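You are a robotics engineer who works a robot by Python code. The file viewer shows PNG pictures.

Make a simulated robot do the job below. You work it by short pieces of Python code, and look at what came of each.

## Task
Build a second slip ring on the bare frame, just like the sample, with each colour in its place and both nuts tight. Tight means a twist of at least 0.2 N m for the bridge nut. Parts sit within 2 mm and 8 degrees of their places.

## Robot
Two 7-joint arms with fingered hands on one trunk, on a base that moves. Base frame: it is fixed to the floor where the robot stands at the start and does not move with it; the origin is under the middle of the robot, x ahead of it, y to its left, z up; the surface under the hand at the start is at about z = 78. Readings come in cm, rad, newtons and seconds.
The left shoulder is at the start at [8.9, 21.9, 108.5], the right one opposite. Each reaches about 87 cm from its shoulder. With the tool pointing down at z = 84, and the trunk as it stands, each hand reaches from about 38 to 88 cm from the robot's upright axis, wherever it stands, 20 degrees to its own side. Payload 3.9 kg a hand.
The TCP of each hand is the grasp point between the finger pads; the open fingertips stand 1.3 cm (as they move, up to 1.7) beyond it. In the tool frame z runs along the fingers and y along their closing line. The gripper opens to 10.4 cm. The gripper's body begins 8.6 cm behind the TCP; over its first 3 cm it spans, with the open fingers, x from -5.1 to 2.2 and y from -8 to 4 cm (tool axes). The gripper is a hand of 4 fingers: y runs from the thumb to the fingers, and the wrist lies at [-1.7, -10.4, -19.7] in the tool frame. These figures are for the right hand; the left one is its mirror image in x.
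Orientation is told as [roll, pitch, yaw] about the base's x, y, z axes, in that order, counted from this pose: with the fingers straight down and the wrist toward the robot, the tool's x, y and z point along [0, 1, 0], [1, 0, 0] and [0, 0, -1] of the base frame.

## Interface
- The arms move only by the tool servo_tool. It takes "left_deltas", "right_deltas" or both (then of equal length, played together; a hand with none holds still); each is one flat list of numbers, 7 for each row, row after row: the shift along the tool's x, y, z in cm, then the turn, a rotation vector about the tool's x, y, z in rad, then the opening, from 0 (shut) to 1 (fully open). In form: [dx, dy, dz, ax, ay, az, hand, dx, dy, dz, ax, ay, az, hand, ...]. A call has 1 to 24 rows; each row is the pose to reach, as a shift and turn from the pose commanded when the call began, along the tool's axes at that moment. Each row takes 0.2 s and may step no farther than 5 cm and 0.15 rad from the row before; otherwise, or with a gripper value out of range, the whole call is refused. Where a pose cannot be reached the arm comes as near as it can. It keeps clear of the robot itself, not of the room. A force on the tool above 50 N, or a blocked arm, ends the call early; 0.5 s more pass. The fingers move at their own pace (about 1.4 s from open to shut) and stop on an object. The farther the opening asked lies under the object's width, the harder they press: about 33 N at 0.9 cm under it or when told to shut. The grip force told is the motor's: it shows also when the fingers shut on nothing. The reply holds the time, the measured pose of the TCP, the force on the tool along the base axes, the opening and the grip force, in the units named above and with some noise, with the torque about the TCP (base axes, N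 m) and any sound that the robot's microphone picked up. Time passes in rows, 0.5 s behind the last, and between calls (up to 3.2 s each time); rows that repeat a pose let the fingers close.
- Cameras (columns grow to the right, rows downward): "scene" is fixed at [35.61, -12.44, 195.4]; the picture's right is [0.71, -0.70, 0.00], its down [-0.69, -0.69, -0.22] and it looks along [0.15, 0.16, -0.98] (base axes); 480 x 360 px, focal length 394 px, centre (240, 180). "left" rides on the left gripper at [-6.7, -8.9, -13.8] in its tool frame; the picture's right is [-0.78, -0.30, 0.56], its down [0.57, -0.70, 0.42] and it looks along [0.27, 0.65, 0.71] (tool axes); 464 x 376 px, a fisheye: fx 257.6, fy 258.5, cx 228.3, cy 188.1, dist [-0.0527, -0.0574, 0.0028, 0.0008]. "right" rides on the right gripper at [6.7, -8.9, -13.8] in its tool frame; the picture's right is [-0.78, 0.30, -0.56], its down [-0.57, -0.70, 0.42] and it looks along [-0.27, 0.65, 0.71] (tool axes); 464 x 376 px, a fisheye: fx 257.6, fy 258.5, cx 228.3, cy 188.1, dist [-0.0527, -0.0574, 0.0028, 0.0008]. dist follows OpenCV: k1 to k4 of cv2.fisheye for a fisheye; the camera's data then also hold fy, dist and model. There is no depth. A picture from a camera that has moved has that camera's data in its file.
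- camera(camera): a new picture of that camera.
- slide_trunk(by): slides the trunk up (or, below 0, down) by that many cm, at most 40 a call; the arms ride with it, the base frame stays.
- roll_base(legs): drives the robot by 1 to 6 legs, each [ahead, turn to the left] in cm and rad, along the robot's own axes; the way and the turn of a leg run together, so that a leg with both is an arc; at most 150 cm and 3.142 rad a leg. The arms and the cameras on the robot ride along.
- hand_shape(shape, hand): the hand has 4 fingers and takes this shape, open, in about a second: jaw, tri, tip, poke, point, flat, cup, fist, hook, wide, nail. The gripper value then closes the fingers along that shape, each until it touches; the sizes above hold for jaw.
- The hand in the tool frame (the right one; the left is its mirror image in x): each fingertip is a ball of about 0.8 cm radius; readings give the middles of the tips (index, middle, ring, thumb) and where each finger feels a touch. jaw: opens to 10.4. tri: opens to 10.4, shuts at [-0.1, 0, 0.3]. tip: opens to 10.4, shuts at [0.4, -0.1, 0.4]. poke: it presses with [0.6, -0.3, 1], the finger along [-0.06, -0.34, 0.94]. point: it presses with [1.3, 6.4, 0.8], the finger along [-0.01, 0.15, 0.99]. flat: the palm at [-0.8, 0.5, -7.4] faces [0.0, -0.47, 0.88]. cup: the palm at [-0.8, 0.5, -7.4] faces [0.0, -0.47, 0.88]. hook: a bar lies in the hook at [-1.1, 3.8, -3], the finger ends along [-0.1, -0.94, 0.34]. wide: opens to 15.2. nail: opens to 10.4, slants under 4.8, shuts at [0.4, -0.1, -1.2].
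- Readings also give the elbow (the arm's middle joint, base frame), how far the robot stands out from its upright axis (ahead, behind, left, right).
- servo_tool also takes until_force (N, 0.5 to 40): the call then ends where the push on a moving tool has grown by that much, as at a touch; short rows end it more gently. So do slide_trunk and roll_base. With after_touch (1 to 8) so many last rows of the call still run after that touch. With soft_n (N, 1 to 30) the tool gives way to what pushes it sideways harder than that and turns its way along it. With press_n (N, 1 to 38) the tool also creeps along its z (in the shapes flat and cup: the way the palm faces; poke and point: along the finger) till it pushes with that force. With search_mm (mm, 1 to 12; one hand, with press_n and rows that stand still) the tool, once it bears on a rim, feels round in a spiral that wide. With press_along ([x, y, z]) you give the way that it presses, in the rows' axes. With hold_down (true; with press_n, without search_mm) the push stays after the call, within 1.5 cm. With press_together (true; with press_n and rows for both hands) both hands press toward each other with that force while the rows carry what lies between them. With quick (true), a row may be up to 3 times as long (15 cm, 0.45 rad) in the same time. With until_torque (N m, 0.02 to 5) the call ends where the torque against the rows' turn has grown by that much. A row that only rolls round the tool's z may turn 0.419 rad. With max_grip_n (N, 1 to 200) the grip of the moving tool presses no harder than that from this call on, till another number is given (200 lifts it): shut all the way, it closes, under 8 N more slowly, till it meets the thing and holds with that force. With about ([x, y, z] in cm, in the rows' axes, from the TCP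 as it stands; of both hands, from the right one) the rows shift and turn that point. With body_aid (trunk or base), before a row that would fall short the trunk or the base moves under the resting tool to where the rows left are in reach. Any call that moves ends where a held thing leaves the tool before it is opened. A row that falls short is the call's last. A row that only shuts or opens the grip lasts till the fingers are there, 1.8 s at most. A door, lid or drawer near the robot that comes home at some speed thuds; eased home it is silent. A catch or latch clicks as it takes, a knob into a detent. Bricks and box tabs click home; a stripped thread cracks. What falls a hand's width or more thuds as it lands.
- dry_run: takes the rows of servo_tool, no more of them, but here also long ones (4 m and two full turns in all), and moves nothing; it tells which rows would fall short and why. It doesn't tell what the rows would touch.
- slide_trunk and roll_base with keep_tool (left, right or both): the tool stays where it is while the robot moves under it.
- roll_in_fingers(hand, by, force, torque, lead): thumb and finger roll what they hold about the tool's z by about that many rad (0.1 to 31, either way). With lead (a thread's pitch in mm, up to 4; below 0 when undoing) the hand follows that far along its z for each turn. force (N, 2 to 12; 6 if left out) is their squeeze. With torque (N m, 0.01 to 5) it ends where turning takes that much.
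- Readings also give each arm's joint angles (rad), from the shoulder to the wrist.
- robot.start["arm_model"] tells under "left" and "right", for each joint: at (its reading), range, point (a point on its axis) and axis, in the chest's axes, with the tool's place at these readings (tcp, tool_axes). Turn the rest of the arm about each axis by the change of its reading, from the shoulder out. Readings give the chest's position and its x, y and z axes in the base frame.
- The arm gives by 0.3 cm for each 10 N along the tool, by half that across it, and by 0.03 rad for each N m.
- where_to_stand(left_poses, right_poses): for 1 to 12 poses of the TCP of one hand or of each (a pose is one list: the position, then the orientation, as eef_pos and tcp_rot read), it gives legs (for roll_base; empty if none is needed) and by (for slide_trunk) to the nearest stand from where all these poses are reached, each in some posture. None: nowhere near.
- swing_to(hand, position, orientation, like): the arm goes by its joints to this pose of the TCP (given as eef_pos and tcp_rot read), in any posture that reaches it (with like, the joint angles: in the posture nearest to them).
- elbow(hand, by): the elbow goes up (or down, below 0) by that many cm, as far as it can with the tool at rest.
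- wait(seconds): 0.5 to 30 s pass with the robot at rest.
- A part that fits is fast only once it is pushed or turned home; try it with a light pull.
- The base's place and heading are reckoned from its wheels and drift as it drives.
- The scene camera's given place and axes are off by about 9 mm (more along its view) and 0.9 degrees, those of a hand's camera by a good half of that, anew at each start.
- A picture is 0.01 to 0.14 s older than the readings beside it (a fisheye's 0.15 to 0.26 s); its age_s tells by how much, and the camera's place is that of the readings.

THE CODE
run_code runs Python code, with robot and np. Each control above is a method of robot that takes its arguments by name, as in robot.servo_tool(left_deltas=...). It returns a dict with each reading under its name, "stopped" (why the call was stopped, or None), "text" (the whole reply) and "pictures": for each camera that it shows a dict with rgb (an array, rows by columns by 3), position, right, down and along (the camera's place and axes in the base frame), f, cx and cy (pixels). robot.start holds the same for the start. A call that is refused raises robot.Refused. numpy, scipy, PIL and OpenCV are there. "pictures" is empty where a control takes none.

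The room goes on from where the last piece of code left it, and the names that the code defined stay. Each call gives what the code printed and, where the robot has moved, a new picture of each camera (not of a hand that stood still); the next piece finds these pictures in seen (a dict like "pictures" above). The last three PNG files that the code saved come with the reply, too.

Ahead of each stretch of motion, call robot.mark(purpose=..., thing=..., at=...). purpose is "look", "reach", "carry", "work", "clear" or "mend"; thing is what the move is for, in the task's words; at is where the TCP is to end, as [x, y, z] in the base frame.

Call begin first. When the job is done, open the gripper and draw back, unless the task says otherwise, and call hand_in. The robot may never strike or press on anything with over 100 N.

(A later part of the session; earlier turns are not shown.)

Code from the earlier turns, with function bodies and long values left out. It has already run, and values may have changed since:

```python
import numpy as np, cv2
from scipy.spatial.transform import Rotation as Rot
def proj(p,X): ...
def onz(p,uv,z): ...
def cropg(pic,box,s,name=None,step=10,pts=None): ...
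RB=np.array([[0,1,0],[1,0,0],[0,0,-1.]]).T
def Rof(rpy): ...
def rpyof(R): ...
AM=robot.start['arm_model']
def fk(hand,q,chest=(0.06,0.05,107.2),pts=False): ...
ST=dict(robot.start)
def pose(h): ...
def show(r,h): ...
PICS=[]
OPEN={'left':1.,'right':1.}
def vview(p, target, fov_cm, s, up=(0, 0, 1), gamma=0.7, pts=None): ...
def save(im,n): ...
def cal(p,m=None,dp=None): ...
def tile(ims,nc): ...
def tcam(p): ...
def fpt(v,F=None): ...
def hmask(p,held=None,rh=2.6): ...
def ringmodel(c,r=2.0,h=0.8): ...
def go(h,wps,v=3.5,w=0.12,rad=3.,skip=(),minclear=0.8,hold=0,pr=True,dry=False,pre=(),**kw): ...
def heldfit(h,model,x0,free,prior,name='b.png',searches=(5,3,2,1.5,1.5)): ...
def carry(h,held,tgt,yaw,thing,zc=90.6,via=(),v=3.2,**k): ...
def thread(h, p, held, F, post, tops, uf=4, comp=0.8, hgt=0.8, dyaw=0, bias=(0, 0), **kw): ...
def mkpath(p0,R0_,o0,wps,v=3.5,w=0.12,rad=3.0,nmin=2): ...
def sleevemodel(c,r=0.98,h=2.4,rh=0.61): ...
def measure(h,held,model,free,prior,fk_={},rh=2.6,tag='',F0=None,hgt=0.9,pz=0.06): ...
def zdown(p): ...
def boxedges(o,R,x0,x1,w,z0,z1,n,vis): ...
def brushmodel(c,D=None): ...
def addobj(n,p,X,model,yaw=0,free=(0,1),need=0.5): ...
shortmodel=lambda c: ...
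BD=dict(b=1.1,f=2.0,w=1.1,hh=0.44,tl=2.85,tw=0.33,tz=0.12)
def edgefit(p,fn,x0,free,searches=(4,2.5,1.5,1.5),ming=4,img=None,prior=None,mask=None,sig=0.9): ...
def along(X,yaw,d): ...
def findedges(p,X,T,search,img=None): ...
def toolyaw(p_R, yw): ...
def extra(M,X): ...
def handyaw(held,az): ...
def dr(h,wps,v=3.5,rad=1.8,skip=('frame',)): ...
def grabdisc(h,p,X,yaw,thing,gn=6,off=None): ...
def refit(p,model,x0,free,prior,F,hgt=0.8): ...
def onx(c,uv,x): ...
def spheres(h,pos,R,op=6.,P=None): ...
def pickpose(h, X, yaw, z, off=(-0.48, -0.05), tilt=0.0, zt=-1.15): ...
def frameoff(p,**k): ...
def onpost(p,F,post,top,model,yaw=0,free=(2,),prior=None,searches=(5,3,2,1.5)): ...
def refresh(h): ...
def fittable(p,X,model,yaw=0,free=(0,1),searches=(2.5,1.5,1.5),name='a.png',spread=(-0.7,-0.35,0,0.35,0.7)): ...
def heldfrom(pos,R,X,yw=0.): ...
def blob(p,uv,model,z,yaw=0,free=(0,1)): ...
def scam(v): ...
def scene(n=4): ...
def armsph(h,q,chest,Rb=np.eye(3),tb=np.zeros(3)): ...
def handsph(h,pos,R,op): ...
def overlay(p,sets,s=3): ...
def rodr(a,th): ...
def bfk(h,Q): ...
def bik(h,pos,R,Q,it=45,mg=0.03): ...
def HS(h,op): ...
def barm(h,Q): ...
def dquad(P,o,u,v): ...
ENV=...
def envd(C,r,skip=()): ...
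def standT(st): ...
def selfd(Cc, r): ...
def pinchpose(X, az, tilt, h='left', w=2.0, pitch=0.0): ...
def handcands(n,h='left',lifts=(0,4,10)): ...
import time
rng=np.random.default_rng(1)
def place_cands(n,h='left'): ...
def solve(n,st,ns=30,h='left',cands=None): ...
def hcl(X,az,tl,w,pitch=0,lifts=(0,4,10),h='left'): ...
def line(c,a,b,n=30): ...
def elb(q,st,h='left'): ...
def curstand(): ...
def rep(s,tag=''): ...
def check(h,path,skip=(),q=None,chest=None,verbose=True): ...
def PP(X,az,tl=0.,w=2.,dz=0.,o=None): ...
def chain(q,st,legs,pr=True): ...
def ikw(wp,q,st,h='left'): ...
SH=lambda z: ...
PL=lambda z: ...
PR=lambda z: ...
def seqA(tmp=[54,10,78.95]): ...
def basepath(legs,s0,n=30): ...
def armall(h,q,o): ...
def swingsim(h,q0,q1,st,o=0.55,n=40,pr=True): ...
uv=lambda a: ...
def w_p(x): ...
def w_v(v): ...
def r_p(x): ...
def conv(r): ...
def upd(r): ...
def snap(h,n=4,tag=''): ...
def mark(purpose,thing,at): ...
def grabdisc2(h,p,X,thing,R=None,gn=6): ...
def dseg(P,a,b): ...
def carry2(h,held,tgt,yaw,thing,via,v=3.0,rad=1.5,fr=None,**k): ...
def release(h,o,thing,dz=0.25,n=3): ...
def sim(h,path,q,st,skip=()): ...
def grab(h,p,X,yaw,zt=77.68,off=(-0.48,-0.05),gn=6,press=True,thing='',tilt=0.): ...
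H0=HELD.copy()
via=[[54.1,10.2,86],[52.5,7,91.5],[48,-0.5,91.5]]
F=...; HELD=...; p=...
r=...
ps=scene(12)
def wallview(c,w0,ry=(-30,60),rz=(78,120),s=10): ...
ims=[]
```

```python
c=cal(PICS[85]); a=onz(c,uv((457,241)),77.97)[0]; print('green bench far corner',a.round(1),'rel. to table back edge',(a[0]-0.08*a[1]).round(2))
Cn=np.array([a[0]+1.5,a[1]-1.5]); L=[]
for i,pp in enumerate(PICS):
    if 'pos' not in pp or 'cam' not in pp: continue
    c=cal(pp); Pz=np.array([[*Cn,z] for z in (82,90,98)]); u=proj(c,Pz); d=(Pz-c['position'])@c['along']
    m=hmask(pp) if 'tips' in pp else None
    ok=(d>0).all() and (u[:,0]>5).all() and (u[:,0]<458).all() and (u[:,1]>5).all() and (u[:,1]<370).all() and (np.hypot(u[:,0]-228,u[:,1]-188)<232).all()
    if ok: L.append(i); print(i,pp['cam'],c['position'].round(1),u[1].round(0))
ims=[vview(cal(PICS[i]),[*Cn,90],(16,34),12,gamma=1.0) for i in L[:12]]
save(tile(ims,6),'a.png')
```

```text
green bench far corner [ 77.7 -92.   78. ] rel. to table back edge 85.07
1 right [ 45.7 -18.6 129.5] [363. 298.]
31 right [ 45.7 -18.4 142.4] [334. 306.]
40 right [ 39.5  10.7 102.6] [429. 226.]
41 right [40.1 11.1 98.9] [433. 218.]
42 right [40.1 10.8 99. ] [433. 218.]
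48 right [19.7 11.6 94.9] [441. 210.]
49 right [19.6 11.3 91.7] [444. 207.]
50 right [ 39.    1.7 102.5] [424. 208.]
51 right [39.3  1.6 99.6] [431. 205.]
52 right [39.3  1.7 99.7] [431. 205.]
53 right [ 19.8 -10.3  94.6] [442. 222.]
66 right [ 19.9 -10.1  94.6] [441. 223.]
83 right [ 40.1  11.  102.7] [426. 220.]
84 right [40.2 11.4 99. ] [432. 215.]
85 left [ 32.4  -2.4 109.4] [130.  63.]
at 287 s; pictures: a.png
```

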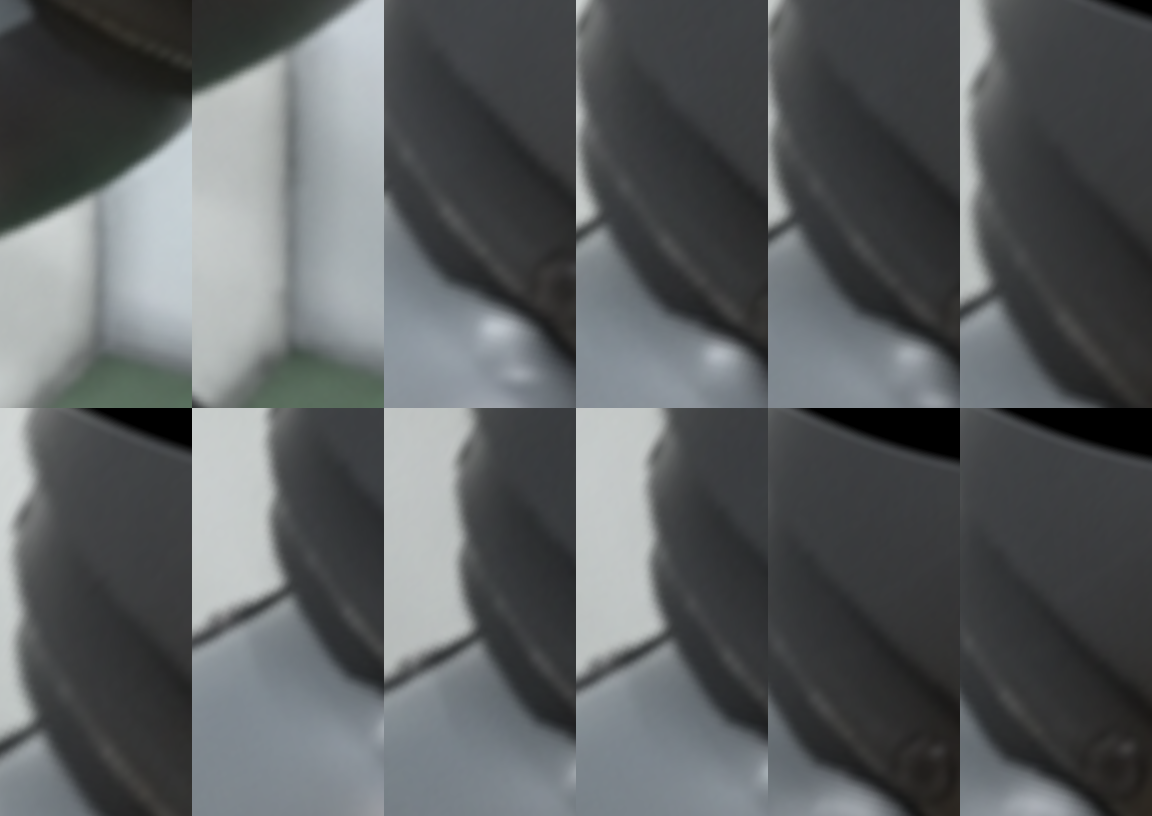

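```python
print(BD)
st=curstand(); qn=np.array(ST['left_joint angles']); BLG=[83.78,43.0,78.95]
def PP2(X,az,tl=0.,w=2.,dz=0.,o=None,pitch=0.,dx=0.):
    p,R=pinchpose(X,az,tl,'left',w,pitch); return (p+[dx,0,dz],R,(w+0.8)/10.4 if o is None else o)
for az in (-0.3,-0.05,0.2):
  for tl in (-0.15,0,0.15):
    for pi_ in (0,-0.1):
        legs=[('go',[(pose('left')[0]+[0,0,7],pose('left')[1],0.4),PP2([62,-4,98],0.1,0,2.4),PP2([79,6,108],az,0,2.4),PP2([83,36,108],az,tl,2.4),PP2(BLG,az,tl,2.4,18,dx=-0.7)],('frame','posts')),
              ('down',[PP2(BLG,az,tl,2.4,6,0.3,pi_,-0.4),PP2(BLG,az,tl,2.4,0,0.3,pi_,-0.15)],())]
        o=chain(qn,st,legs,pr=False); rep(o[1],'%.2f %.2f %.2f'%(az,tl,pi_))
rep(o[0])
```

```text
{'b': 1.1, 'f': 2.0, 'w': 1.1, 'hh': 0.44, 'tl': 2.85, 'tw': 0.33, 'tz': 0.12}
-0.30 -0.15 0.00 n 8 err 17.65 jm 0.02(j2) step 0.07 hand {'wall': -0.0} arm {'card': 3.1} self 18 [ 0.94  2.55 -2.55  1.63 -0.76  0.05 -2.98] [ 51.  40. 136.]
-0.30 -0.15 -0.10 n 8 err 18.25 jm 0.02(j2) step 0.06 hand {'wall': 0.3} arm {'card': 2.3} self 18 [ 0.9   2.55 -2.55  1.67 -0.72 -0.04 -2.98] [ 51.  39. 136.]
-0.30 0.00 0.00 n 8 err 15.67 jm 0.02(j2) step 0.10 hand {'wall': 0.1} arm {'card': 3.1} self 18 [ 0.95  2.55 -2.55  1.61 -0.84  0.06 -2.98] [ 51.  40. 136.]
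-0.30 0.00 -0.10 n 8 err 16.47 jm 0.02(j2) step 0.09 hand {'wall': 0.4} arm {'card': 2.3} self 18 [ 0.91  2.55 -2.55  1.65 -0.81 -0.03 -2.98] [ 51.  39. 136.]
-0.30 0.15 0.00 n 8 err 9.95 jm 0.02(j2) step 1.10 hand {'wall': 0.2} arm {'card': 3.6} self 18 [ 0.29  1.73 -2.55  1.28 -1.07 -0.56 -1.87] [ 59.  26. 123.]
-0.30 0.15 -0.10 n 8 err 10.91 jm 0.02(j2) step 0.91 hand {'wall': 0.5} arm {'card': 2.6} self 18 [ 0.25  1.72 -2.55  1.34 -0.84 -0.68 -2.05] [ 59.  26. 123.]
-0.05 -0.15 0.00 n 8 err 15.58 jm 0.02(j2) step 2.93 hand {'wall': 0.1} arm {'card': 3.2} self 18 [ 0.77  1.95 -2.55  1.46 -2.84  0.12 -0.05] [ 58.  26. 128.]
-0.05 -0.15 -0.10 n 8 err 14.56 jm 0.02(j2) step 1.46 hand {'wall': 0.4} arm {'card': 2.3} self 18 [ 0.18  1.66 -2.54  1.28 -0.94 -0.74 -1.52] [ 59.  26. 121.]
-0.05 0.00 0.00 n 8 err 7.40 jm 0.02(j2) step 1.50 hand {'wall': 0.0} arm {'card': 3.7} self 18 [ 0.3   1.73 -2.55  1.26 -1.18 -0.5  -1.49] [ 59.  26. 123.]
-0.05 0.00 -0.10 n 8 err 7.87 jm 0.02(j2) step 1.20 hand {'wall': 0.4} arm {'card': 2.9} self 18 [ 0.28  1.73 -2.55  1.34 -0.88 -0.58 -1.75] [ 59.  26. 123.]
-0.05 0.15 0.00 n 8 err 9.02 jm 0.02(j2) step 1.06 hand {'wall': 0.0} arm {'card': 0.7} self 18 [ 1.22  2.55 -2.55  1.54 -2.19  0.38 -1.53] [ 52.  41. 132.]
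-0.05 0.15 -0.10 n 8 err 0.80 jm 0.02(j2) step 0.74 hand {'wall': 0.4} arm {'card': 1.7} self 18 [ 0.35  1.78 -2.55  1.4  -0.7  -0.47 -2.09] [ 59.  26. 124.]
0.20 -0.15 0.00 n 8 err 7.63 jm 0.02(j2) step 1.80 hand {'wall': 0.4} arm {'card': 2.6} self 18 [ 0.3   1.73 -2.55  1.27 -1.2  -0.47 -1.18] [ 59.  26. 123.]
0.20 -0.15 -0.10 n 8 err 7.79 jm 0.02(j2) step 1.45 hand {'wall': 0.7} arm {'card': 1.5} self 18 [ 0.29  1.74 -2.55  1.36 -0.87 -0.52 -1.5 ] [ 59.  26. 123.]
0.20 0.00 0.00 n 8 err 2.15 jm 0.02(j2) step 2.03 hand {'wall': 0.3} arm {'card': 2.9} self 18 [ 0.4   1.78 -2.55  1.28 -1.28 -0.26 -1.25] [ 59.  25. 124.]
0.20 0.00 -0.10 n 8 err 0.52 jm 0.02(j2) step 1.05 hand {'wall': 0.6} arm {'card': 1.9} self 18 [ 0.36  1.79 -2.55  1.39 -0.74 -0.37 -1.78] [ 59.  26. 125.]
0.20 0.15 0.00 n 8 err 0.09 jm 0.02(j3) step 0.85 hand {'wall': 0.1} arm {'card': 4.3} self 20 [ 0.35  1.82 -2.39  1.29 -1.26 -0.05 -1.43] [ 59.  26. 125.]
0.20 0.15 -0.10 n 8 err 0.00 jm 0.02(j3) step 0.25 hand {'wall': 0.4} arm {'card': 2.4} self 20 [ 0.41  1.82 -2.54  1.46 -0.36 -0.3  -2.29] [ 59.  26. 125.]
             n28 err 7.15 jm 0.02(j2) step 1.04 hand {'wall': 0.2} arm {'wall': 3.5} self 18 [ 0.29  2.46 -2.25  1.74 -0.13  0.03 -2.98] [ 51.  31. 140.]
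at 287 s; pictures: none, as the robot has not moved
```

```python
for zc in (112,120,128):
  for az,tl,pi_ in ((-0.05,0,-0.08),(-0.05,-0.2,-0.08),(-0.05,0.2,-0.08),(0.2,0,-0.08),(0.2,-0.2,-0.08)):
    pp,R,o=PP2(BLG,az,tl,2.4,0,0.3,pi_,-0.15); s=solve('x',(*st[:3],zc),300,cands=[(3,az,tl,pp,R)]); fam={}
    s=sorted(s,key=lambda x:-min(x[4],x[6]*10+1))
    for x in s:
        q=x[7]; key=(q[5]>0,q[2]>0,q[4]>0)
        if key not in fam and x[4]>1.5 and q[2]<0 and q[4]<0.5: fam[key]=x; print(zc,az,tl,'arm %.1f jm %.2f'%(x[4],x[6]),q.round(2),elb(q,(*st[:3],zc)).round(0))
```

```text
112 -0.05 0 arm 5.1 jm 0.54 [-0.55  2.03 -1.66  1.5  -1.14 -0.51 -1.63] [ 57.  26. 122.]
112 -0.05 -0.2 arm 4.4 jm 0.46 [-0.16  1.95 -2.1   1.41 -1.25 -0.71 -1.41] [ 58.  28. 121.]
112 -0.05 0.2 arm 4.4 jm 0.49 [-0.51  2.08 -1.65  1.58 -0.87 -0.35 -2.04] [ 57.  26. 123.]
112 -0.05 0.2 arm 2.7 jm 0.17 [ 0.75  2.25 -2.4   1.6  -2.69  0.27 -0.64] [ 55.  32. 125.]
112 0.2 0 arm 5.2 jm 0.49 [-0.25  2.08 -1.86  1.53 -1.11 -0.26 -1.55] [ 57.  26. 124.]
112 0.2 0 arm 3.0 jm 0.22 [ 0.61  2.19 -2.34  1.58 -2.64  0.18 -0.29] [ 56.  31. 125.]
112 0.2 -0.2 arm 4.7 jm 0.44 [-0.05  2.03 -2.13  1.49 -1.2  -0.48 -1.34] [ 57.  27. 123.]
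120 -0.05 0 arm 5.5 jm 0.56 [-0.59  1.81 -1.53  1.35 -0.95 -0.48 -1.85] [ 59.  29. 125.]
120 -0.05 -0.2 arm 5.8 jm 0.52 [-0.63  1.73 -1.54  1.26 -1.12 -0.64 -1.55] [ 59.  31. 123.]
120 -0.05 0.2 arm 4.1 jm 0.56 [-0.12  1.85 -2.    1.45 -0.59 -0.4  -2.31] [ 59.  28. 125.]
120 0.2 0 arm 5.2 jm 0.50 [-0.06  1.84 -2.07  1.4  -0.78 -0.32 -1.81] [ 59.  27. 125.]
120 0.2 0 arm 2.0 jm 0.06 [-1.09  1.83 -0.67  1.47 -2.81  0.3   0.08] [ 58.  29. 126.]
120 0.2 -0.2 arm 5.2 jm 0.69 [-0.46  1.8  -1.69  1.36 -0.95 -0.49 -1.52] [ 59.  29. 124.]
128 -0.05 0 arm 5.5 jm 0.62 [-0.22  1.55 -1.95  1.13 -0.82 -0.49 -1.87] [ 59.  30. 125.]
128 -0.05 -0.2 arm 5.8 jm 0.65 [-0.5   1.49 -1.6   1.01 -1.08 -0.58 -1.6 ] [ 58.  33. 124.]
128 -0.05 0.2 arm 4.1 jm 0.47 [-0.05  1.58 -2.1   1.24 -0.44 -0.41 -2.33] [ 59.  28. 126.]
128 -0.05 0.2 arm 3.9 jm 0.15 [-0.9   1.5  -0.6   1.23 -2.72  0.41 -0.65] [ 58.  35. 128.]
128 0.2 0 arm 5.2 jm 0.45 [-0.04  1.58 -2.12  1.19 -0.61 -0.33 -1.84] [ 59.  28. 126.]
128 0.2 0 arm 4.7 jm 0.28 [-0.87  1.52 -0.68  1.19 -2.58  0.32 -0.42] [ 58.  35. 128.]
128 0.2 -0.2 arm 5.2 jm 0.65 [-0.25  1.54 -1.92  1.13 -0.82 -0.48 -1.55] [ 59.  30. 125.]
at 287 s; pictures: none, as the robot has not moved
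```

```python
qb0=np.array([-0.5,1.8,-1.6,1.38,-0.9,-0.5,-1.9])
p0,R0_=pose('left')
for up0,tr,hov in ((7,0,20),(7,8,14),(0,16,8),(0,22,4),(0,26,3)):
    qa,_,_=ikw((p0+[0,0,up0],R0_),qn,st)
    wp=PP2(BLG,0.0,0,2.4,hov,0.3,-0.1,-1.0); qb,e,ea=ikw(wp,qb0,st)
    print(up0,tr,hov,qa.round(2),qb.round(2),round(e,2)); swingsim('left',qa,qb,(*st[:3],st[3]+tr),o=0.4)
```

```text
7 0 20 [ 0.36  1.8  -0.64  2.17 -1.94  1.65 -0.72] [-0.62  2.32 -1.72  1.66 -1.41 -0.56 -1.29] 0.0
{'card': -4.0, 'sign': 2.9, 'sample': -1.4, 'frame': -1.1, 'printer': 13.3, 'tray': 8.4, 'wall': 0.8, 'posts': -1.0} self 21.1 dev 18.8 sink 15.8
[[47.0, -2.0, 92.0], [49.0, 3.0, 85.0], [52.0, 9.0, 80.0], [56.0, 15.0, 77.0], [61.0, 22.0, 76.0], [67.0, 29.0, 78.0], [73.0, 35.0, 82.0], [79.0, 41.0, 90.0]]
7 8 14 [ 0.36  1.8  -0.64  2.17 -1.94  1.65 -0.72] [-0.6   2.19 -1.68  1.62 -1.21 -0.52 -1.51] 0.0
{'card': -3.6, 'sign': 5.5, 'sample': -0.3, 'frame': 2.7, 'printer': 18.0, 'tray': 13.3, 'wall': 0.8, 'posts': 2.9} self 22.5 dev 18.2 sink 17.4
[[47.0, -2.0, 100.0], [48.0, 3.0, 93.0], [50.0, 8.0, 88.0], [53.0, 14.0, 84.0], [58.0, 20.0, 82.0], [64.0, 27.0, 83.0], [71.0, 33.0, 86.0], [78.0, 40.0, 92.0]]
0 16 8 [ 0.33  1.62 -0.74  2.09 -2.13  1.63 -0.67] [-0.57  2.04 -1.64  1.56 -1.02 -0.51 -1.72] 0.0
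{'card': -2.4, 'sign': 9.3, 'sample': 4.1, 'frame': 5.1, 'printer': 19.2, 'tray': 16.7, 'wall': 0.8, 'posts': 5.4} self 23.6 dev 18.1 sink 15.0
[[47.0, -2.0, 101.0], [47.0, 4.0, 95.0], [48.0, 11.0, 90.0], [50.0, 17.0, 87.0], [54.0, 22.0, 86.0], [60.0, 28.0, 86.0], [68.0, 34.0, 89.0], [76.0, 39.0, 95.0]]
0 22 4 [ 0.33  1.62 -0.74  2.09 -2.13  1.63 -0.67] [-0.54  1.93 -1.63  1.5  -0.9  -0.5  -1.84] 0.0
{'card': -2.3, 'sign': 9.9, 'sample': 5.6, 'frame': 8.9, 'printer': 23.0, 'tray': 20.9, 'wall': 0.8, 'posts': 9.1} self 23.6 dev 18.1 sink 13.4
[[47.0, -2.0, 107.0], [46.0, 4.0, 100.0], [46.0, 10.0, 96.0], [48.0, 16.0, 93.0], [52.0, 21.0, 91.0], [58.0, 26.0, 90.0], [66.0, 32.0, 92.0], [76.0, 39.0, 97.0]]
0 26 3 [ 0.33  1.62 -0.74  2.09 -2.13  1.63 -0.67] [-0.54  1.9  -1.63  1.48 -0.88 -0.5  -1.87] 0.0
{'card': -2.1, 'sign': 10.7, 'sample': 7.6, 'frame': 11.9, 'printer': 25.7, 'tray': 23.8, 'wall': 0.8, 'posts': 12.1} self 23.5 dev 18.1 sink 12.9
[[47.0, -2.0, 111.0], [46.0, 4.0, 104.0], [46.0, 10.0, 100.0], [48.0, 16.0, 97.0], [51.0, 20.0, 95.0], [58.0, 26.0, 94.0], [66.0, 32.0, 95.0], [75.0, 38.0, 100.0]]
at 287 s; pictures: none, as the robot has not moved
```

```python
def blue_legs(a1,a2,a3,z2,z3,tl=0.,azf=0.0,pf=-0.12):
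    return [('go',[(np.array([p0[0],p0[1],91.]),R0_,0.4),PP2([64,-4,93],a1,0,2.4,o=.33),PP2([77.5,0,z2],a2,tl,2.4,o=.33),PP2([80.5,24,z3],a3,tl,2.4,o=.33),PP2(BLG,azf,tl,2.4,8,0.31,pf,-1.5),PP2(BLG,azf,tl,2.4,3,0.31,pf,-0.5)],('frame',)),
            ('down',[PP2(BLG,azf,tl,2.4,0,0.31,pf,-0.15)],())]
for zc in (120,127):
  for a in ((0.1,0.1,0.0,93,90),(0.0,-0.2,-0.2,93,90),(0.2,0.4,0.3,93,90),(0.0,-0.4,-0.4,95,90)):
    s_=(*st[:3],zc); qs,_,_=ikw((p0,R0_),qn,s_); print(zc,a); o=chain(qs,s_,blue_legs(*a))
```

```text
120 (0.1, 0.1, 0.0, 93, 90)
go           n27 err 3.99 jm 0.02(j3) step 0.36 hand {'sign': 2.1, 'wall': 0.8, 'posts': 1.9} arm {'card': 0.0} self 20 [ 0.83  2.08 -2.55  1.56 -2.84  0.3  -0.19] [ 57.  29. 130.]
down         n 2 err 4.61 jm 0.02(j1) step 1.96 hand {'wall': 0.4} arm {'card': 1.8} self 24 [-1.13  1.79 -0.58  1.45 -2.84  0.36 -0.08] [ 59.  30. 126.]
120 (0.0, -0.2, -0.2, 93, 90)
go           n27 err 4.00 jm 0.02(j3) step 0.27 hand {'sign': 2.5, 'wall': 0.8, 'posts': 1.9} arm {'card': -0.1} self 19 [ 0.83  2.08 -2.55  1.56 -2.84  0.29 -0.2 ] [ 57.  29. 130.]
down         n 2 err 4.63 jm 0.02(j1) step 1.96 hand {'wall': 0.4} arm {'card': 1.9} self 24 [-1.13  1.79 -0.58  1.45 -2.84  0.35 -0.08] [ 59.  30. 126.]
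120 (0.2, 0.4, 0.3, 93, 90)
go           n27 err 3.99 jm 0.02(j3) step 0.46 hand {'sign': 1.7, 'wall': 0.8, 'posts': 1.9} arm {'card': -0.1} self 20 [ 0.83  2.08 -2.55  1.56 -2.84  0.3  -0.19] [ 57.  29. 130.]
down         n 2 err 4.61 jm 0.02(j1) step 1.96 hand {'wall': 0.4} arm {'card': 1.8} self 24 [-1.13  1.79 -0.58  1.45 -2.84  0.36 -0.08] [ 59.  30. 126.]
120 (0.0, -0.4, -0.4, 95, 90)
go           n27 err 0.00 jm 0.11(j3) step 0.25 hand {'wall': 0.8, 'posts': 1.9} arm {'card': -0.2} self 20 [ 0.27  1.89 -2.46  1.45 -0.89 -0.53 -1.85] [ 58.  27. 127.]
down         n 2 err 0.00 jm 0.09(j3) step 0.08 hand {'wall': 0.4} arm {'card': 4.5} self 25 [ 0.24  1.77 -2.47  1.38 -0.82 -0.55 -1.82] [ 59.  26. 123.]
127 (0.1, 0.1, 0.0, 93, 90)
go           n27 err 4.45 jm 0.02(j1) step 2.01 hand {'sign': 2.1, 'wall': 0.8, 'posts': 1.9} arm {'card': 0.4} self 23 [-1.13  1.59 -0.44  1.35 -2.84  0.36 -0.3 ] [ 58.  35. 130.]
down         n 2 err 1.45 jm 0.02(j1) step 0.16 hand {'wall': 0.4} arm {'card': 3.9} self 23 [-1.13  1.38 -0.25  1.23 -2.84  0.34 -0.57] [ 57.  39. 127.]
127 (0.0, -0.2, -0.2, 93, 90)
go           n27 err 4.54 jm 0.02(j1) step 2.01 hand {'sign': 2.5, 'wall': 0.8, 'posts': 1.9} arm {'card': 0.4} self 23 [-1.13  1.59 -0.44  1.35 -2.84  0.36 -0.3 ] [ 58.  35. 130.]
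down         n 2 err 1.45 jm 0.02(j1) step 0.16 hand {'wall': 0.4} arm {'card': 3.9} self 23 [-1.13  1.38 -0.25  1.23 -2.84  0.34 -0.57] [ 57.  39. 127.]
127 (0.2, 0.4, 0.3, 93, 90)
go           n27 err 3.05 jm 0.02(j1) step 0.85 hand {'sign': 1.7, 'wall': 0.8, 'posts': 1.9} arm {'card': 0.3} self 23 [-1.13  1.59 -0.44  1.35 -2.84  0.36 -0.3 ] [ 58.  35. 130.]
down         n 2 err 1.45 jm 0.02(j1) step 0.16 hand {'wall': 0.4} arm {'card': 3.9} self 23 [-1.13  1.38 -0.25  1.23 -2.84  0.34 -0.57] [ 57.  39. 127.]
127 (0.0, -0.4, -0.4, 95, 90)
go           n27 err 4.62 jm 0.02(j1) step 2.01 hand {'wall': 0.8, 'posts': 1.9} arm {'card': 0.8} self 22 [-1.13  1.59 -0.44  1.35 -2.84  0.36 -0.3 ] [ 58.  35. 130.]
down         n 2 err 1.45 jm 0.02(j1) step 0.16 hand {'wall': 0.4} arm {'card': 3.9} self 23 [-1.13  1.38 -0.25  1.23 -2.84  0.34 -0.57] [ 57.  39. 127.]
at 287 s; pictures: none, as the robot has not moved
```

```python
def v6(p,R,ref=None):
    e=rpyof(R)
    if ref is not None: e[2]=ref+(e[2]-ref+np.pi)%(2*np.pi)-np.pi
    return np.r_[p,e]
def w6(v,o): return (np.array(v[:3]),Rof(v[3:]),o)
def bpaths(W,ns):
    out=[]
    for i,n in enumerate(ns):
        t=(np.arange(n)+1)/n; out.append(W[:,i,None]*(1-t)[None,:,None]+W[:,i+1,None]*t[None,:,None])
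    return np.concatenate(out,1)
def bcost(W,ns,q0s,st,op,extra=None,th=2.5,ta=3.5,tj=0.3,skip=('frame',),qgoal=None,h='left',wt=0.4):
    Rb,tb=standT(st); V=bpaths(W,ns); N,K,_=V.shape; R=(Rot.from_euler('xyz',V[...,3:].reshape(-1,3)).as_matrix()@RB).reshape(N,K,3,3)
    C,r=HS(h,op)
    if extra is not None: C=np.r_[C,extra[0]]; r=np.r_[r,extra[1]]
    Cw=np.einsum('nkij,sj->nksi',R,C)+V[:,:,None,:3]; dh=np.min(list(envd(Cw,r,skip).values()),0)
    dh=np.minimum(dh,(Cw[...,2]-r).min(-1)-77.97)
    cost=(np.maximum(th-dh,0)**2).sum(1)*1.0; worst=np.zeros(N); rg=np.array(AM[h]['range'])
    for q0_ in q0s:
        Q=np.tile(q0_,(N,1)); c=np.zeros(N)
        for k in range(K):
            Qn,e=bik(h,(V[:,k,:3]-tb)@Rb,Rb.T@R[:,k],Q,3,0.02); dq=np.linalg.norm(Qn-Q,axis=1); Q=Qn
            Ca,ra,_,_=barm(h,Q); da=np.min(list(envd(Ca@Rb.T+tb,ra).values()),0); jm=np.minimum(Q-rg[:,0],rg[:,1]-Q).min(1)
            c+=np.maximum(ta-da,0)**2+(10*np.maximum(tj-jm,0))**2+np.minimum(e,5)**2*2+0.6*dq+20*np.maximum(dq-0.3,0)**2
        if qgoal is not None: c+=3*((Q-qgoal)**2).sum(1)
        worst=np.maximum(worst,c)
    d=np.diff(W,axis=1); L=np.linalg.norm(d[...,:3],axis=2)/3.2; A=np.linalg.norm(d[...,3:],axis=2)/0.12
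    return cost+worst+0.2*np.maximum(L,A).sum(1)+0.1*(L+A).sum(1)+wt*((V[...,3:5]-np.linspace(W[0,0,3:5],W[0,-1,3:5],K))**2).sum((1,2))
def nullv(q,h='left'):
    p,R,P,A=fk(h,q,(0,0,0),True); J=np.r_[np.cross(A,p-P).T/20,A.T]; return np.linalg.svd(J)[2][-1]
def optpath(W0,free,ns,q0,st,op,N=120,it=22,sd=(2,3,2,0.12,0.12,0.3),**k):
    W0=np.array(W0,float); mu=W0[free].copy(); s=np.tile(sd,(len(free),1)).astype(float); nv=nullv(q0); q0s=[q0+0.08*nv,q0-0.08*nv]; best=(1e9,None)
    for i in range(it):
        S=mu+s*rng.normal(size=(N,)+mu.shape); S[0]=mu
        if best[1] is not None: S[1]=best[1][free]
        W=np.tile(W0,(N,1,1)); W[:,free]=S; c=bcost(W,ns,q0s,st,op,**k); o=np.argsort(c)[:N//7]
        if c[o[0]]<best[0]: best=(c[o[0]],W[o[0]].copy())
        s=0.55*s+0.45*np.sqrt(((S[o]-mu)**2).mean(0)); mu=S[o].mean(0)
    print('cost %.1f'%best[0]); print(best[1].round(2)); return best[1]
t0=time.time()
e1=PP2(BLG,0.0,0,2.4,3,0.31,-0.12,-0.5); e0=PP2(BLG,0.0,0,2.4,0,0.31,-0.12,-0.15)
qa,_,_=ikw((np.array([p0[0],p0[1],91.]),R0_),qn,st)
W0=[v6(np.array([p0[0],p0[1],91.]),R0_),[64,-4,93,0,0,0.1],[78,0,95,0,0,-0.2],[81,22,92,0,0,-0.2],[82,40,87,0,-0.1,0.1],v6(e1[0],e1[1])]
Wb=optpath(W0,[1,2,3,4],[5,5,7,6,3],qa,st,3.3,qgoal=np.array([-0.3,1.85,-1.8,1.4,-0.9,-0.5,-1.85]),th=2.0); print(time.time()-t0)
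o=chain(qn,st,[('go',[w6(v,0.32) for v in Wb],('frame',)),('down',[e0],())]); print(o[0]['Q'].round(2))
```

```text
cost 14.3
[[46.85 -1.93 91.    0.    0.04  0.15]
 [59.19 -4.42 92.22  0.    0.08  0.09]
 [75.61 -2.01 94.79 -0.07 -0.07  0.3 ]
 [79.45 21.56 88.78  0.15  0.05  0.64]
 [80.21 38.21 81.74  0.17  0.09  0.68]
 [83.51 43.47 80.7  -0.02 -0.12  0.2 ]]
16.645965814590454
go           n29 err 0.00 jm 0.04(j3) step 0.24 hand {'sign': 2.4, 'wall': 0.7, 'posts': 2.0} arm {'card': 3.2} self 22 [ 0.32  1.87 -2.52  1.44 -0.88 -0.54 -1.84] [ 58.  27. 127.]
down         n 2 err 0.00 jm 0.03(j3) step 0.08 hand {'wall': 0.4} arm {'card': 4.5} self 25 [ 0.28  1.74 -2.53  1.37 -0.81 -0.56 -1.8 ] [ 59.  26. 123.]
[[ 0.33  1.67 -0.72  2.12 -2.08  1.64 -0.68]
 [ 0.35  1.76 -0.67  2.15 -1.99  1.64 -0.71]
 [ 0.33  1.86 -0.66  2.12 -1.93  1.55 -0.79]
 [ 0.3   1.95 -0.68  2.05 -1.89  1.42 -0.89]
 [ 0.28  2.01 -0.7   1.98 -1.84  1.32 -0.99]
 [ 0.26  2.05 -0.74  1.9  -1.81  1.24 -1.08]
 [ 0.25  2.08 -0.77  1.84 -1.79  1.2  -1.1 ]
 [ 0.23  2.1  -0.8   1.78 -1.79  1.16 -1.12]
 [ 0.22  2.11 -0.82  1.71 -1.78  1.14 -1.14]
 [ 0.21  2.1  -0.84  1.63 -1.78  1.12 -1.16]
 [ 0.2   2.12 -0.88  1.59 -1.75  1.08 -1.17]
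 [ 0.18  2.17 -0.96  1.6  -1.67  1.02 -1.18]
 [ 0.16  2.21 -1.04  1.61 -1.59  0.97 -1.2 ]
 [ 0.14  2.23 -1.12  1.61 -1.52  0.92 -1.23]
 [ 0.13  2.25 -1.2   1.61 -1.45  0.87 -1.27]
 [ 0.12  2.25 -1.29  1.59 -1.37  0.83 -1.32]
 [ 0.11  2.24 -1.37  1.57 -1.3   0.79 -1.39]
 [ 0.11  2.23 -1.46  1.55 -1.23  0.73 -1.44]
 [ 0.09  2.22 -1.55  1.56 -1.19  0.64 -1.48]
 [ 0.09  2.19 -1.64  1.55 -1.13  0.55 -1.53]
 [ 0.09  2.16 -1.74  1.53 -1.05  0.45 -1.61]
 [ 0.1   2.11 -1.86  1.51 -0.92  0.36 -1.73]
 [ 0.13  2.07 -1.99  1.5  -0.78  0.24 -1.88]
 [ 0.17  2.05 -2.09  1.52 -0.73  0.08 -1.97]
 [ 0.38  2.04 -2.34  1.5  -0.86 -0.07 -1.91]
 [ 0.4   1.99 -2.44  1.49 -0.91 -0.24 -1.87]
 [ 0.36  1.93 -2.49  1.47 -0.91 -0.4  -1.85]
 [ 0.33  1.89 -2.51  1.45 -0.89 -0.5  -1.84]
 [ 0.32  1.87 -2.52  1.44 -0.88 -0.54 -1.84]]
at 287 s; pictures: none, as the robot has not moved
```

```python
e1=PP2(BLG,0.0,0,2.4,3.2,0.31,-0.12,-1.3)
W0=Wb.copy(); W0[-1]=v6(e1[0],e1[1]); W0[4,2]=84
Wb=optpath(W0,[1,2,3,4],[4,5,7,5,3],qa,st,3.3,qgoal=np.array([-0.1,1.85,-2.0,1.4,-0.9,-0.5,-1.85]),th=2.2,sd=(1.5,2.5,1.5,0.1,0.1,0.25),it=25)
o=chain(qn,st,[('go',[w6(v,0.32) for v in Wb],('frame',)),('down',[e0],())]); qg=o[1]['q']
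# way back
s1=(e0[0]+[-0.7,0,3],e0[1],0.25); qs,_,_=ikw(s1,qg,st)
pe,Re,_=PP2(fpt([0,-4.6,11.2]),3.06,0,2.4,0,0.25,-0.12); print(rpyof(Re))
W0=[v6(s1[0],s1[1]),[80,38,83,0.1,0,0.7],[79,20,89,0,0,1.2],[75,-2,93,0,0,1.6],[56,-8,93,0,0,2.7],v6(pe,Re,3.2)]
Wr=optpath(W0,[1,2,3,4],[4,6,6,8,4],qs,st,2.8,th=2.2,extra=(np.array([[-0.4,0,-0.7],[-2,0,-0.7]]),np.array([1.2,1.0])))
o=chain(qg,st,[('back',[w6(v,0.27) for v in Wr],('frame',))]); print(o[0]['Q'][::2].round(2))
```

```text
cost 12.8
[[46.85 -1.93 91.    0.    0.04  0.15]
 [59.63 -3.64 92.19  0.02  0.04  0.24]
 [76.02  2.93 94.69  0.    0.03  0.35]
 [79.25 20.82 86.54  0.15  0.11  0.62]
 [80.05 37.1  80.54  0.2   0.12  0.59]
 [82.71 43.47 80.9  -0.02 -0.12  0.2 ]]
go           n28 err 0.00 jm 0.11(j3) step 0.27 hand {'sign': 2.2, 'wall': 1.5, 'posts': 1.9} arm {'card': 2.6} self 22 [ 0.27  1.89 -2.46  1.48 -0.86 -0.55 -1.89] [ 58.  27. 127.]
down         n 2 err 0.00 jm 0.10(j3) step 0.09 hand {'wall': 0.4} arm {'card': 4.2} self 25 [ 0.23  1.75 -2.47  1.37 -0.81 -0.55 -1.82] [ 59.  26. 123.]
[-0.02402976 -0.11758076 -3.02110264]
cost 25.7
[[83.16 43.47 80.7  -0.02 -0.12  0.2 ]
 [79.24 34.38 82.09  0.15  0.2   0.76]
 [79.27 20.1  87.96  0.08  0.07  0.93]
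 [74.69 -0.94 95.75 -0.04  0.21  1.4 ]
 [57.17 -5.61 93.99  0.03  0.12  2.66]
 [46.06 -7.33 88.82 -0.02 -0.12  3.26]]
back         n36 err 0.00 jm 0.02(j3) step 0.32 hand {'sign': 2.8, 'wall': 0.6, 'posts': 1.2} arm {'card': 2.9, 'wall': 4.2} self 23 [ 0.83  1.81 -1.59  1.63 -0.33  1.03  1.04] [ 58.  21. 126.]
[[ 0.26  1.83 -2.47  1.43 -0.85 -0.54 -1.85]
 [ 0.38  2.01 -2.38  1.5  -0.99 -0.22 -1.8 ]
 [ 0.81  2.16 -2.55  1.47 -1.07  0.2  -1.79]
 [ 0.84  2.17 -2.44  1.43 -0.98  0.5  -1.77]
 [ 0.74  2.2  -2.12  1.47 -1.22  0.72 -1.45]
 [ 0.74  2.19 -1.9   1.48 -1.36  0.95 -1.22]
 [ 0.79  2.15 -1.77  1.44 -1.37  1.14 -1.06]
 [ 0.84  2.09 -1.66  1.38 -1.35  1.31 -0.9 ]
 [ 0.9   1.99 -1.56  1.28 -1.34  1.46 -0.73]
 [ 0.95  1.9  -1.5   1.2  -1.31  1.58 -0.54]
 [ 0.96  1.86 -1.5   1.2  -1.22  1.63 -0.29]
 [ 0.96  1.84 -1.5   1.23 -1.1   1.65 -0.04]
 [ 0.96  1.83 -1.5   1.26 -0.98  1.62  0.21]
 [ 0.95  1.83 -1.51  1.32 -0.86  1.55  0.45]
 [ 0.94  1.84 -1.52  1.4  -0.75  1.45  0.68]
 [ 0.9   1.83 -1.54  1.47 -0.6   1.33  0.84]
 [ 0.86  1.82 -1.57  1.55 -0.45  1.17  0.97]
 [ 0.83  1.81 -1.59  1.62 -0.35  1.05  1.03]]
at 287 s; pictures: none, as the robot has not moved
```

```python
PARTS={'G4':([81.2,26.1],1.0,80.4),'N1':([80.3,20.1],1.4,79.4),'O1':([76.8,12.9],1.0,78.8),'W1':([76.4,43.6],2.5,78.8),'N2':([28.9,-26.5],1.4,79.4)}
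def dparts(P):
    d=np.full(P.shape[:-1],99.)
    for k,(c_,r_,t_) in PARTS.items(): d=np.minimum(d,np.hypot(np.maximum(np.linalg.norm(P[...,:2]-c_,axis=-1)-r_,0),np.maximum(P[...,2]-t_,0)))
    return d
ENV['parts']=dparts
Wg=Wb.copy(); Wg[4,2]=82.0; Wg[3,0]=79.6
wps=[w6(Wg[0],0.45)]+[w6(v,0.32) for v in Wg[1:5]]
o=chain(qn,st,[('go',wps,('frame',)),('on',[w6(Wg[5],0.31)],()),('down',[e0],('parts',))])
go('left',wps,v=3.6,rad=2.,skip=('frame',),dry=True)
mark('reach','blue brush',e0[0])
r=go('left',wps,v=3.6,rad=2.,skip=('frame',),hold=1)
print(ST['left_joint angles'],ST['left_elbow'],ST['chest position'])
p=snap('left',4,'blue approach')
ps=scene(2); Rb,tb=standT(curstand()); C,r_=armall('left',ST['left_joint angles'],OPEN['left'])
save(cv2.resize(p['rgb'],None,fx=2.5,fy=2.5,interpolation=cv2.INTER_CUBIC),'b.png')
```

```text
go           n24 err 0.00 jm 0.33(j2) step 0.10 hand {'sign': 2.1, 'wall': 2.1, 'posts': 1.9} arm {'card': 3.8, 'wall': 4.7} self 22 [ 0.13  2.08 -1.97  1.5  -0.75  0.28 -2.  ] [ 57.  27. 132.]
on           n 7 err 0.00 jm 0.02(j3) step 0.28 hand {'wall': 1.6, 'parts': 2.3} arm {'card': 2.5} self 23 [ 0.35  1.89 -2.55  1.48 -0.87 -0.55 -1.89] [ 58.  27. 127.]
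down         n 2 err 0.00 jm 0.02(j3) step 0.09 hand {'wall': 0.4} arm {'card': 4.2} self 25 [ 0.29  1.74 -2.55  1.37 -0.81 -0.56 -1.8 ] [ 59.  26. 123.]
plan         n23 err 0.00 jm 0.33(j2) step 0.11 hand {'sign': 2.4, 'wall': 2.1, 'posts': 1.9} arm {'card': 3.8, 'wall': 4.7} self 22 [ 0.13  2.08 -1.97  1.5  -0.75  0.28 -2.  ] [ 57.  27. 132.]
every row is in reach
left fingertips at the last pose, as now bent (base frame): [[83.7, 35.5, 82.5], [80.4, 35.0, 86.7], [79.4, 36.3, 88.0], [77.8, 32.9, 83.5]]
plan         n24 err 0.00 jm 0.33(j2) step 0.11 hand {'sign': 2.4, 'wall': 2.1, 'posts': 1.9} arm {'card': 3.8, 'wall': 4.7} self 22 [ 0.13  2.08 -1.97  1.5  -0.75  0.28 -2.  ] [ 57.  27. 132.]
stop: None | pos [79.993, 37.269, 81.9] rot [0.203, 0.12, 0.5855] F [-0.2, -0.7, 0.1] T [0.0, -0.03, -0.02] open 3.3 grip 0.0
   > left joints allow a turn about the tool's z of: [0.0, -1.745]
[0.112, 2.073, -1.962, 1.496, -0.695, 0.267, -2.042] [56.889, 26.983, 131.88] [8.259, 35.693, 120.36]
at 292 s; pictures: scene, left, b.png
```

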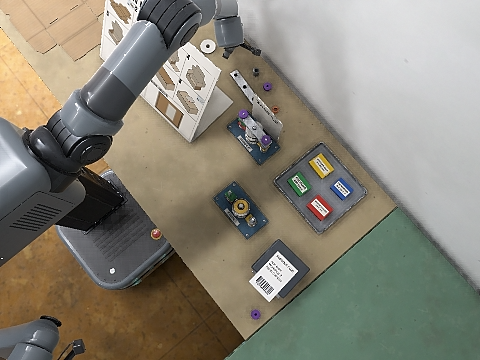

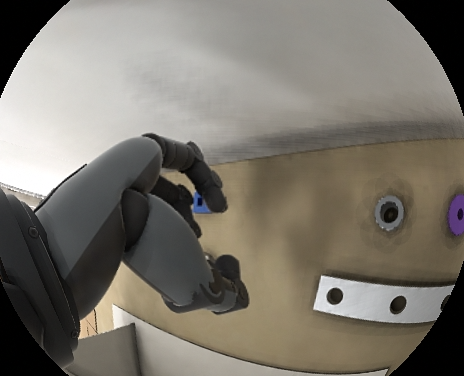

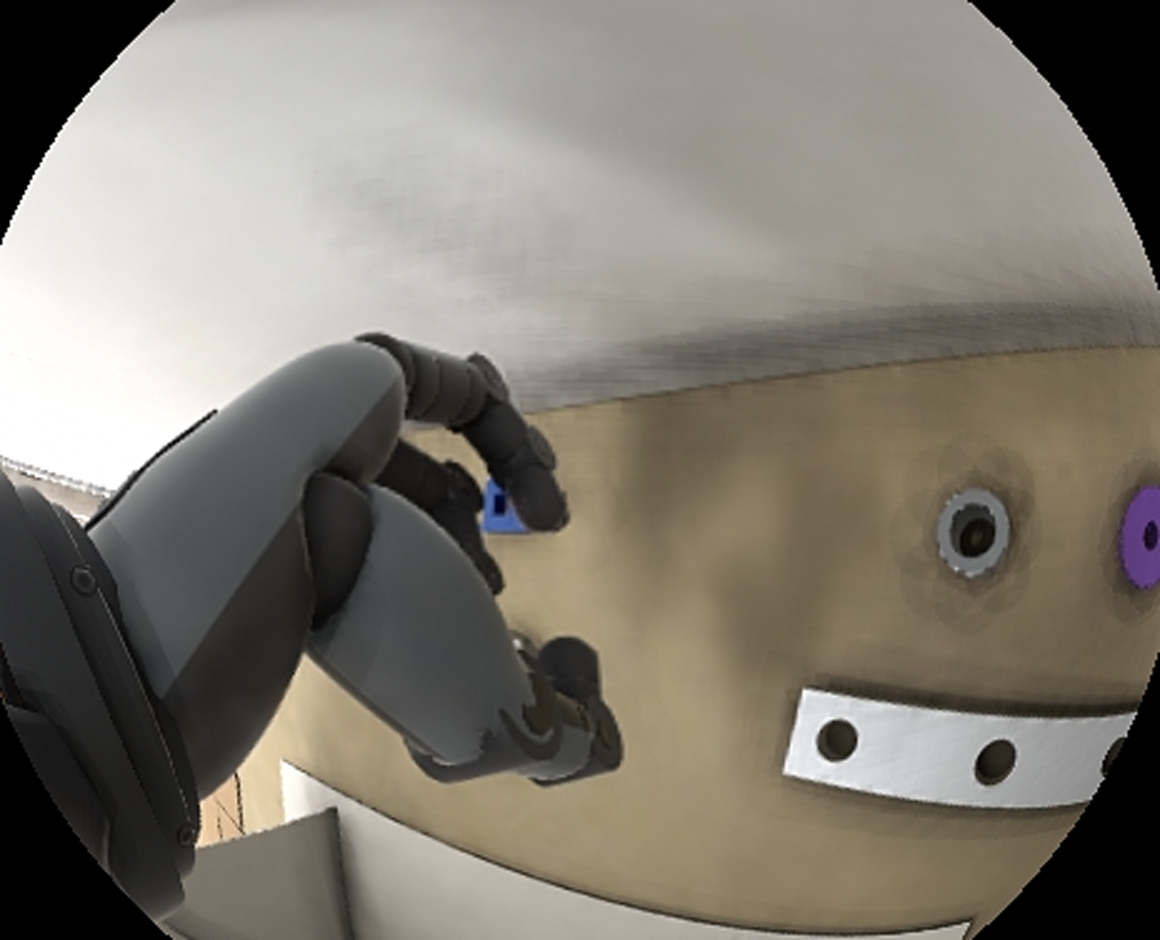

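```python
PBRG=p
c=cal(p); print('table back edge',[(round(float(a[0]-0.08*a[1]),2),round(float(a[1]),1)) for a in onz(c,np.array([[540,411],[750,378],[950,355],[1140,347]])/2.5-0.3,77.97)])
print('blue hole',onz(c,np.array([[499,503]])/2.5-0.3,78.77))
wps=[w6(Wg[5],0.31)]
r=go('left',wps,v=3.0,w=0.1,rad=2.,hold=2,until_force=None) if False else None
o=chain(np.array(ST['left_joint angles']),curstand(),[('on',wps,()),('down',[e0],('parts',))]); print(o[0]['Q'].round(2))
go('left',wps,v=3.0,w=0.1,dry=True)
```

```text
table back edge [(84.57, 42.7), (84.58, 33.2), (84.52, 26.4), (84.35, 18.8)]
blue hole [[84.13609855 43.92260554 78.77      ]]
on           n 7 err 0.00 jm 0.02(j3) step 0.33 hand {'wall': 1.5, 'parts': 2.3} arm {'card': 2.6} self 23 [ 0.35  1.89 -2.55  1.48 -0.86 -0.55 -1.89] [ 58.  27. 127.]
down         n 2 err 0.00 jm 0.02(j3) step 0.09 hand {'wall': 0.4} arm {'card': 4.2} self 25 [ 0.29  1.74 -2.55  1.37 -0.81 -0.56 -1.8 ] [ 59.  26. 123.]
[[ 0.12  2.07 -2.    1.52 -0.68  0.18 -2.08]
 [ 0.29  2.07 -2.21  1.55 -0.62  0.01 -2.19]
 [ 0.61  2.08 -2.55  1.52 -0.76 -0.11 -2.13]
 [ 0.52  2.01 -2.54  1.5  -0.91 -0.27 -1.94]
 [ 0.43  1.95 -2.55  1.49 -0.9  -0.42 -1.9 ]
 [ 0.37  1.91 -2.55  1.49 -0.88 -0.51 -1.89]
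 [ 0.35  1.89 -2.55  1.48 -0.86 -0.55 -1.89]]
plan         n 7 err 0.00 jm 0.02(j3) step 0.33 hand {'wall': 1.6, 'parts': 2.3} arm {'card': 2.5} self 23 [ 0.35  1.89 -2.55  1.48 -0.86 -0.55 -1.89] [ 58.  27. 127.]
every row is in reach
left fingertips at the last pose, as now bent (base frame): [[85.5, 40.5, 82.4], [82.0, 41.9, 85.3], [81.3, 43.8, 86.1], [80.6, 40.5, 81.9]]
at 292 s; pictures: scene
```

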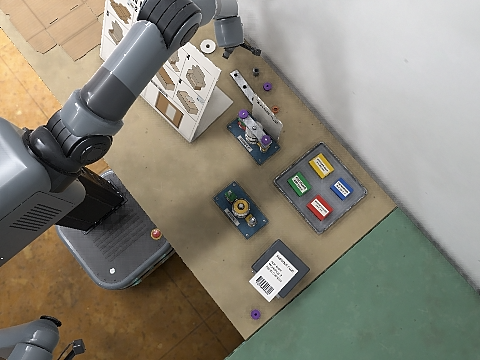

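```python
v=Wg[5].copy(); v[:2]+=[0.1,0.2]
r=go('left',[w6(v,0.31)],v=2.0,w=0.07,hold=2)
print(ST['left_joint angles'],ST['left_elbow'])
p=snap('left',4,'blue hover')
X,yw=fittable(p,[83.95,43.6,78.77],brushmodel,yaw=-1.62,free=(0,1,5))
save(cv2.resize(p['rgb'],None,fx=2.5,fy=2.5,interpolation=cv2.INTER_CUBIC),'b.png')
```

```text
plan         n12 err 0.00 jm 0.02(j3) step 0.25 hand {'wall': 1.5, 'parts': 2.3} arm {'card': 2.6} self 23 [ 0.34  1.88 -2.55  1.47 -0.87 -0.55 -1.87] [ 58.  27. 127.]
stop: None | pos [82.994, 43.512, 80.98] rot [-0.021, -0.114, 0.2055] F [-1.1, -0.9, -0.1] T [-0.02, -0.02, 0.03] open 3.3 grip 0.1
   > left_mean force: [-0.01, 0.27, -0.3]
   > right_mean force: [-0.19, 0.25, 0.6]
   > left joints allow a turn about the tool's z of: [1.92, -0.524]
[0.375, 1.873, -2.58, 1.454, -0.883, -0.538, -1.848] [58.331, 26.878, 127.07]
part [84.17 43.52 78.77] yaw -1.639 rms 0.33 inl 0.93 tool [-0.23  0.95  2.09]
at 294 s; pictures: scene, left, a.png, b.png
```

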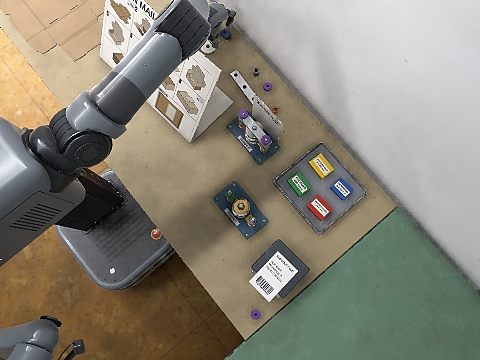

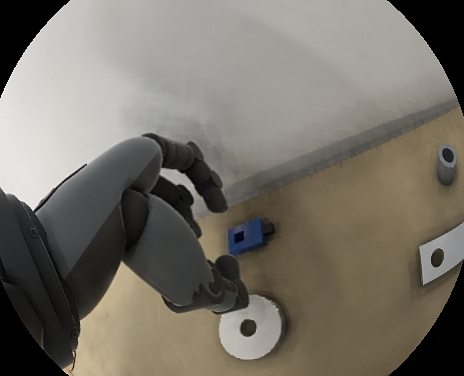

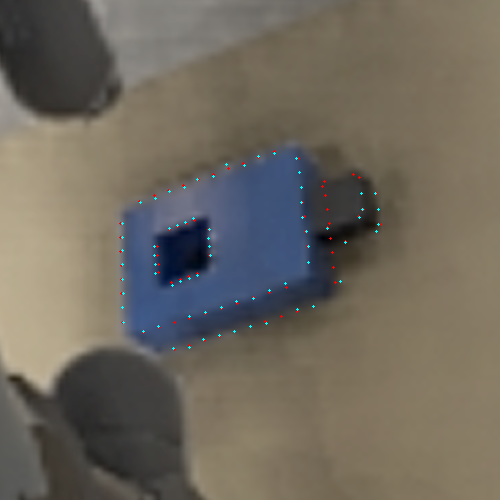

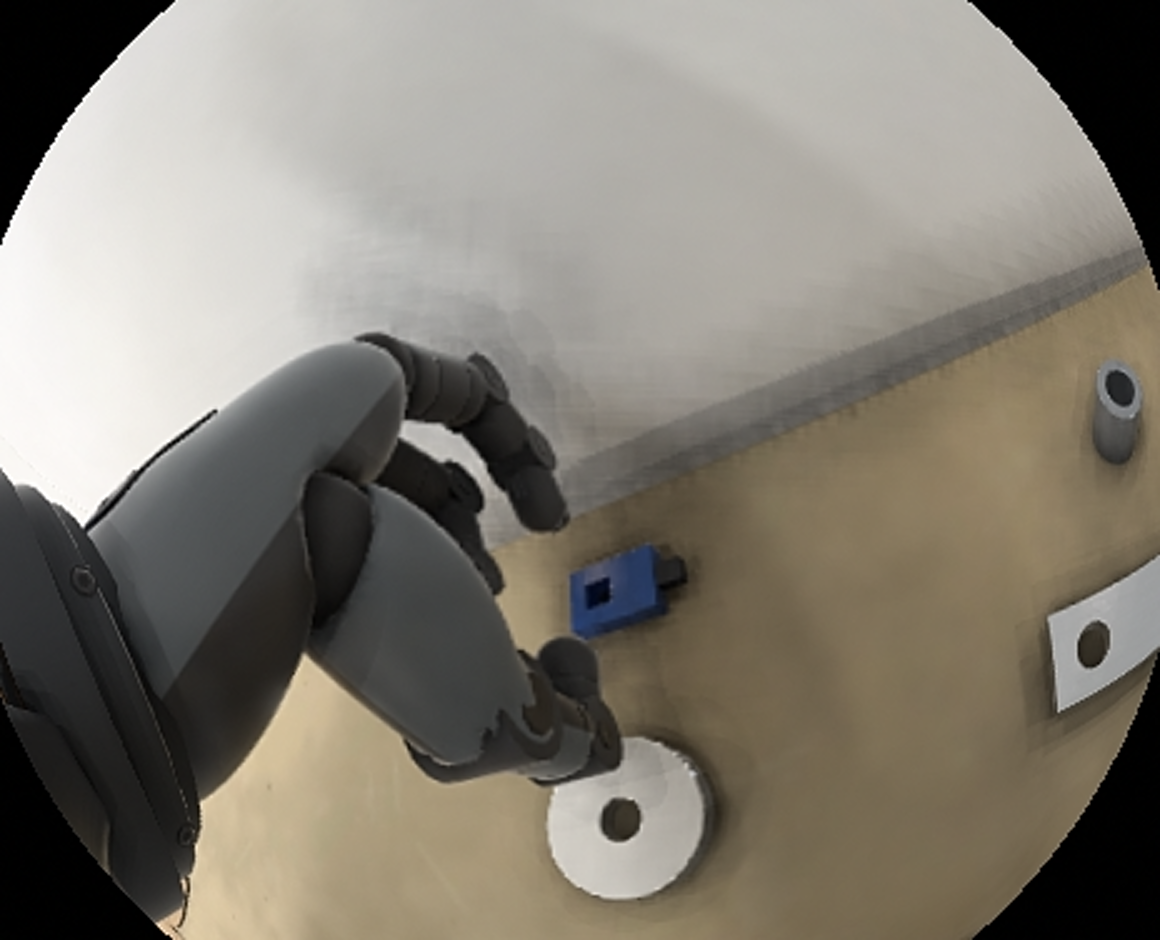

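```python
tc=tcam(p); print(p['tips'])
im=cropg(p,(135,125,240,220),9,step=10); im=(255*(im/255.)**0.6).astype(np.uint8)
# grid in the finger plane x=-1.15 (tool)
for y in range(2,8):
    for z in range(-8,1):
        u=proj(tc,[[-1.15,y,z]])[0]; uu=(int((u[0]-135)*9),int((u[1]-125)*9)); cv2.circle(im,uu,2,(255,0,0),-1); cv2.putText(im,'%d,%d'%(y,z),uu,0,0.35,(0,255,255),1)
save(im,'a.png')
```

```text
[[-0.9   2.45 -1.22]
 [ 1.11 -0.45 -4.49]
 [ 3.06 -0.71 -5.38]
 [ 0.11 -2.5  -1.39]]
at 294 s; pictures: a.png
```

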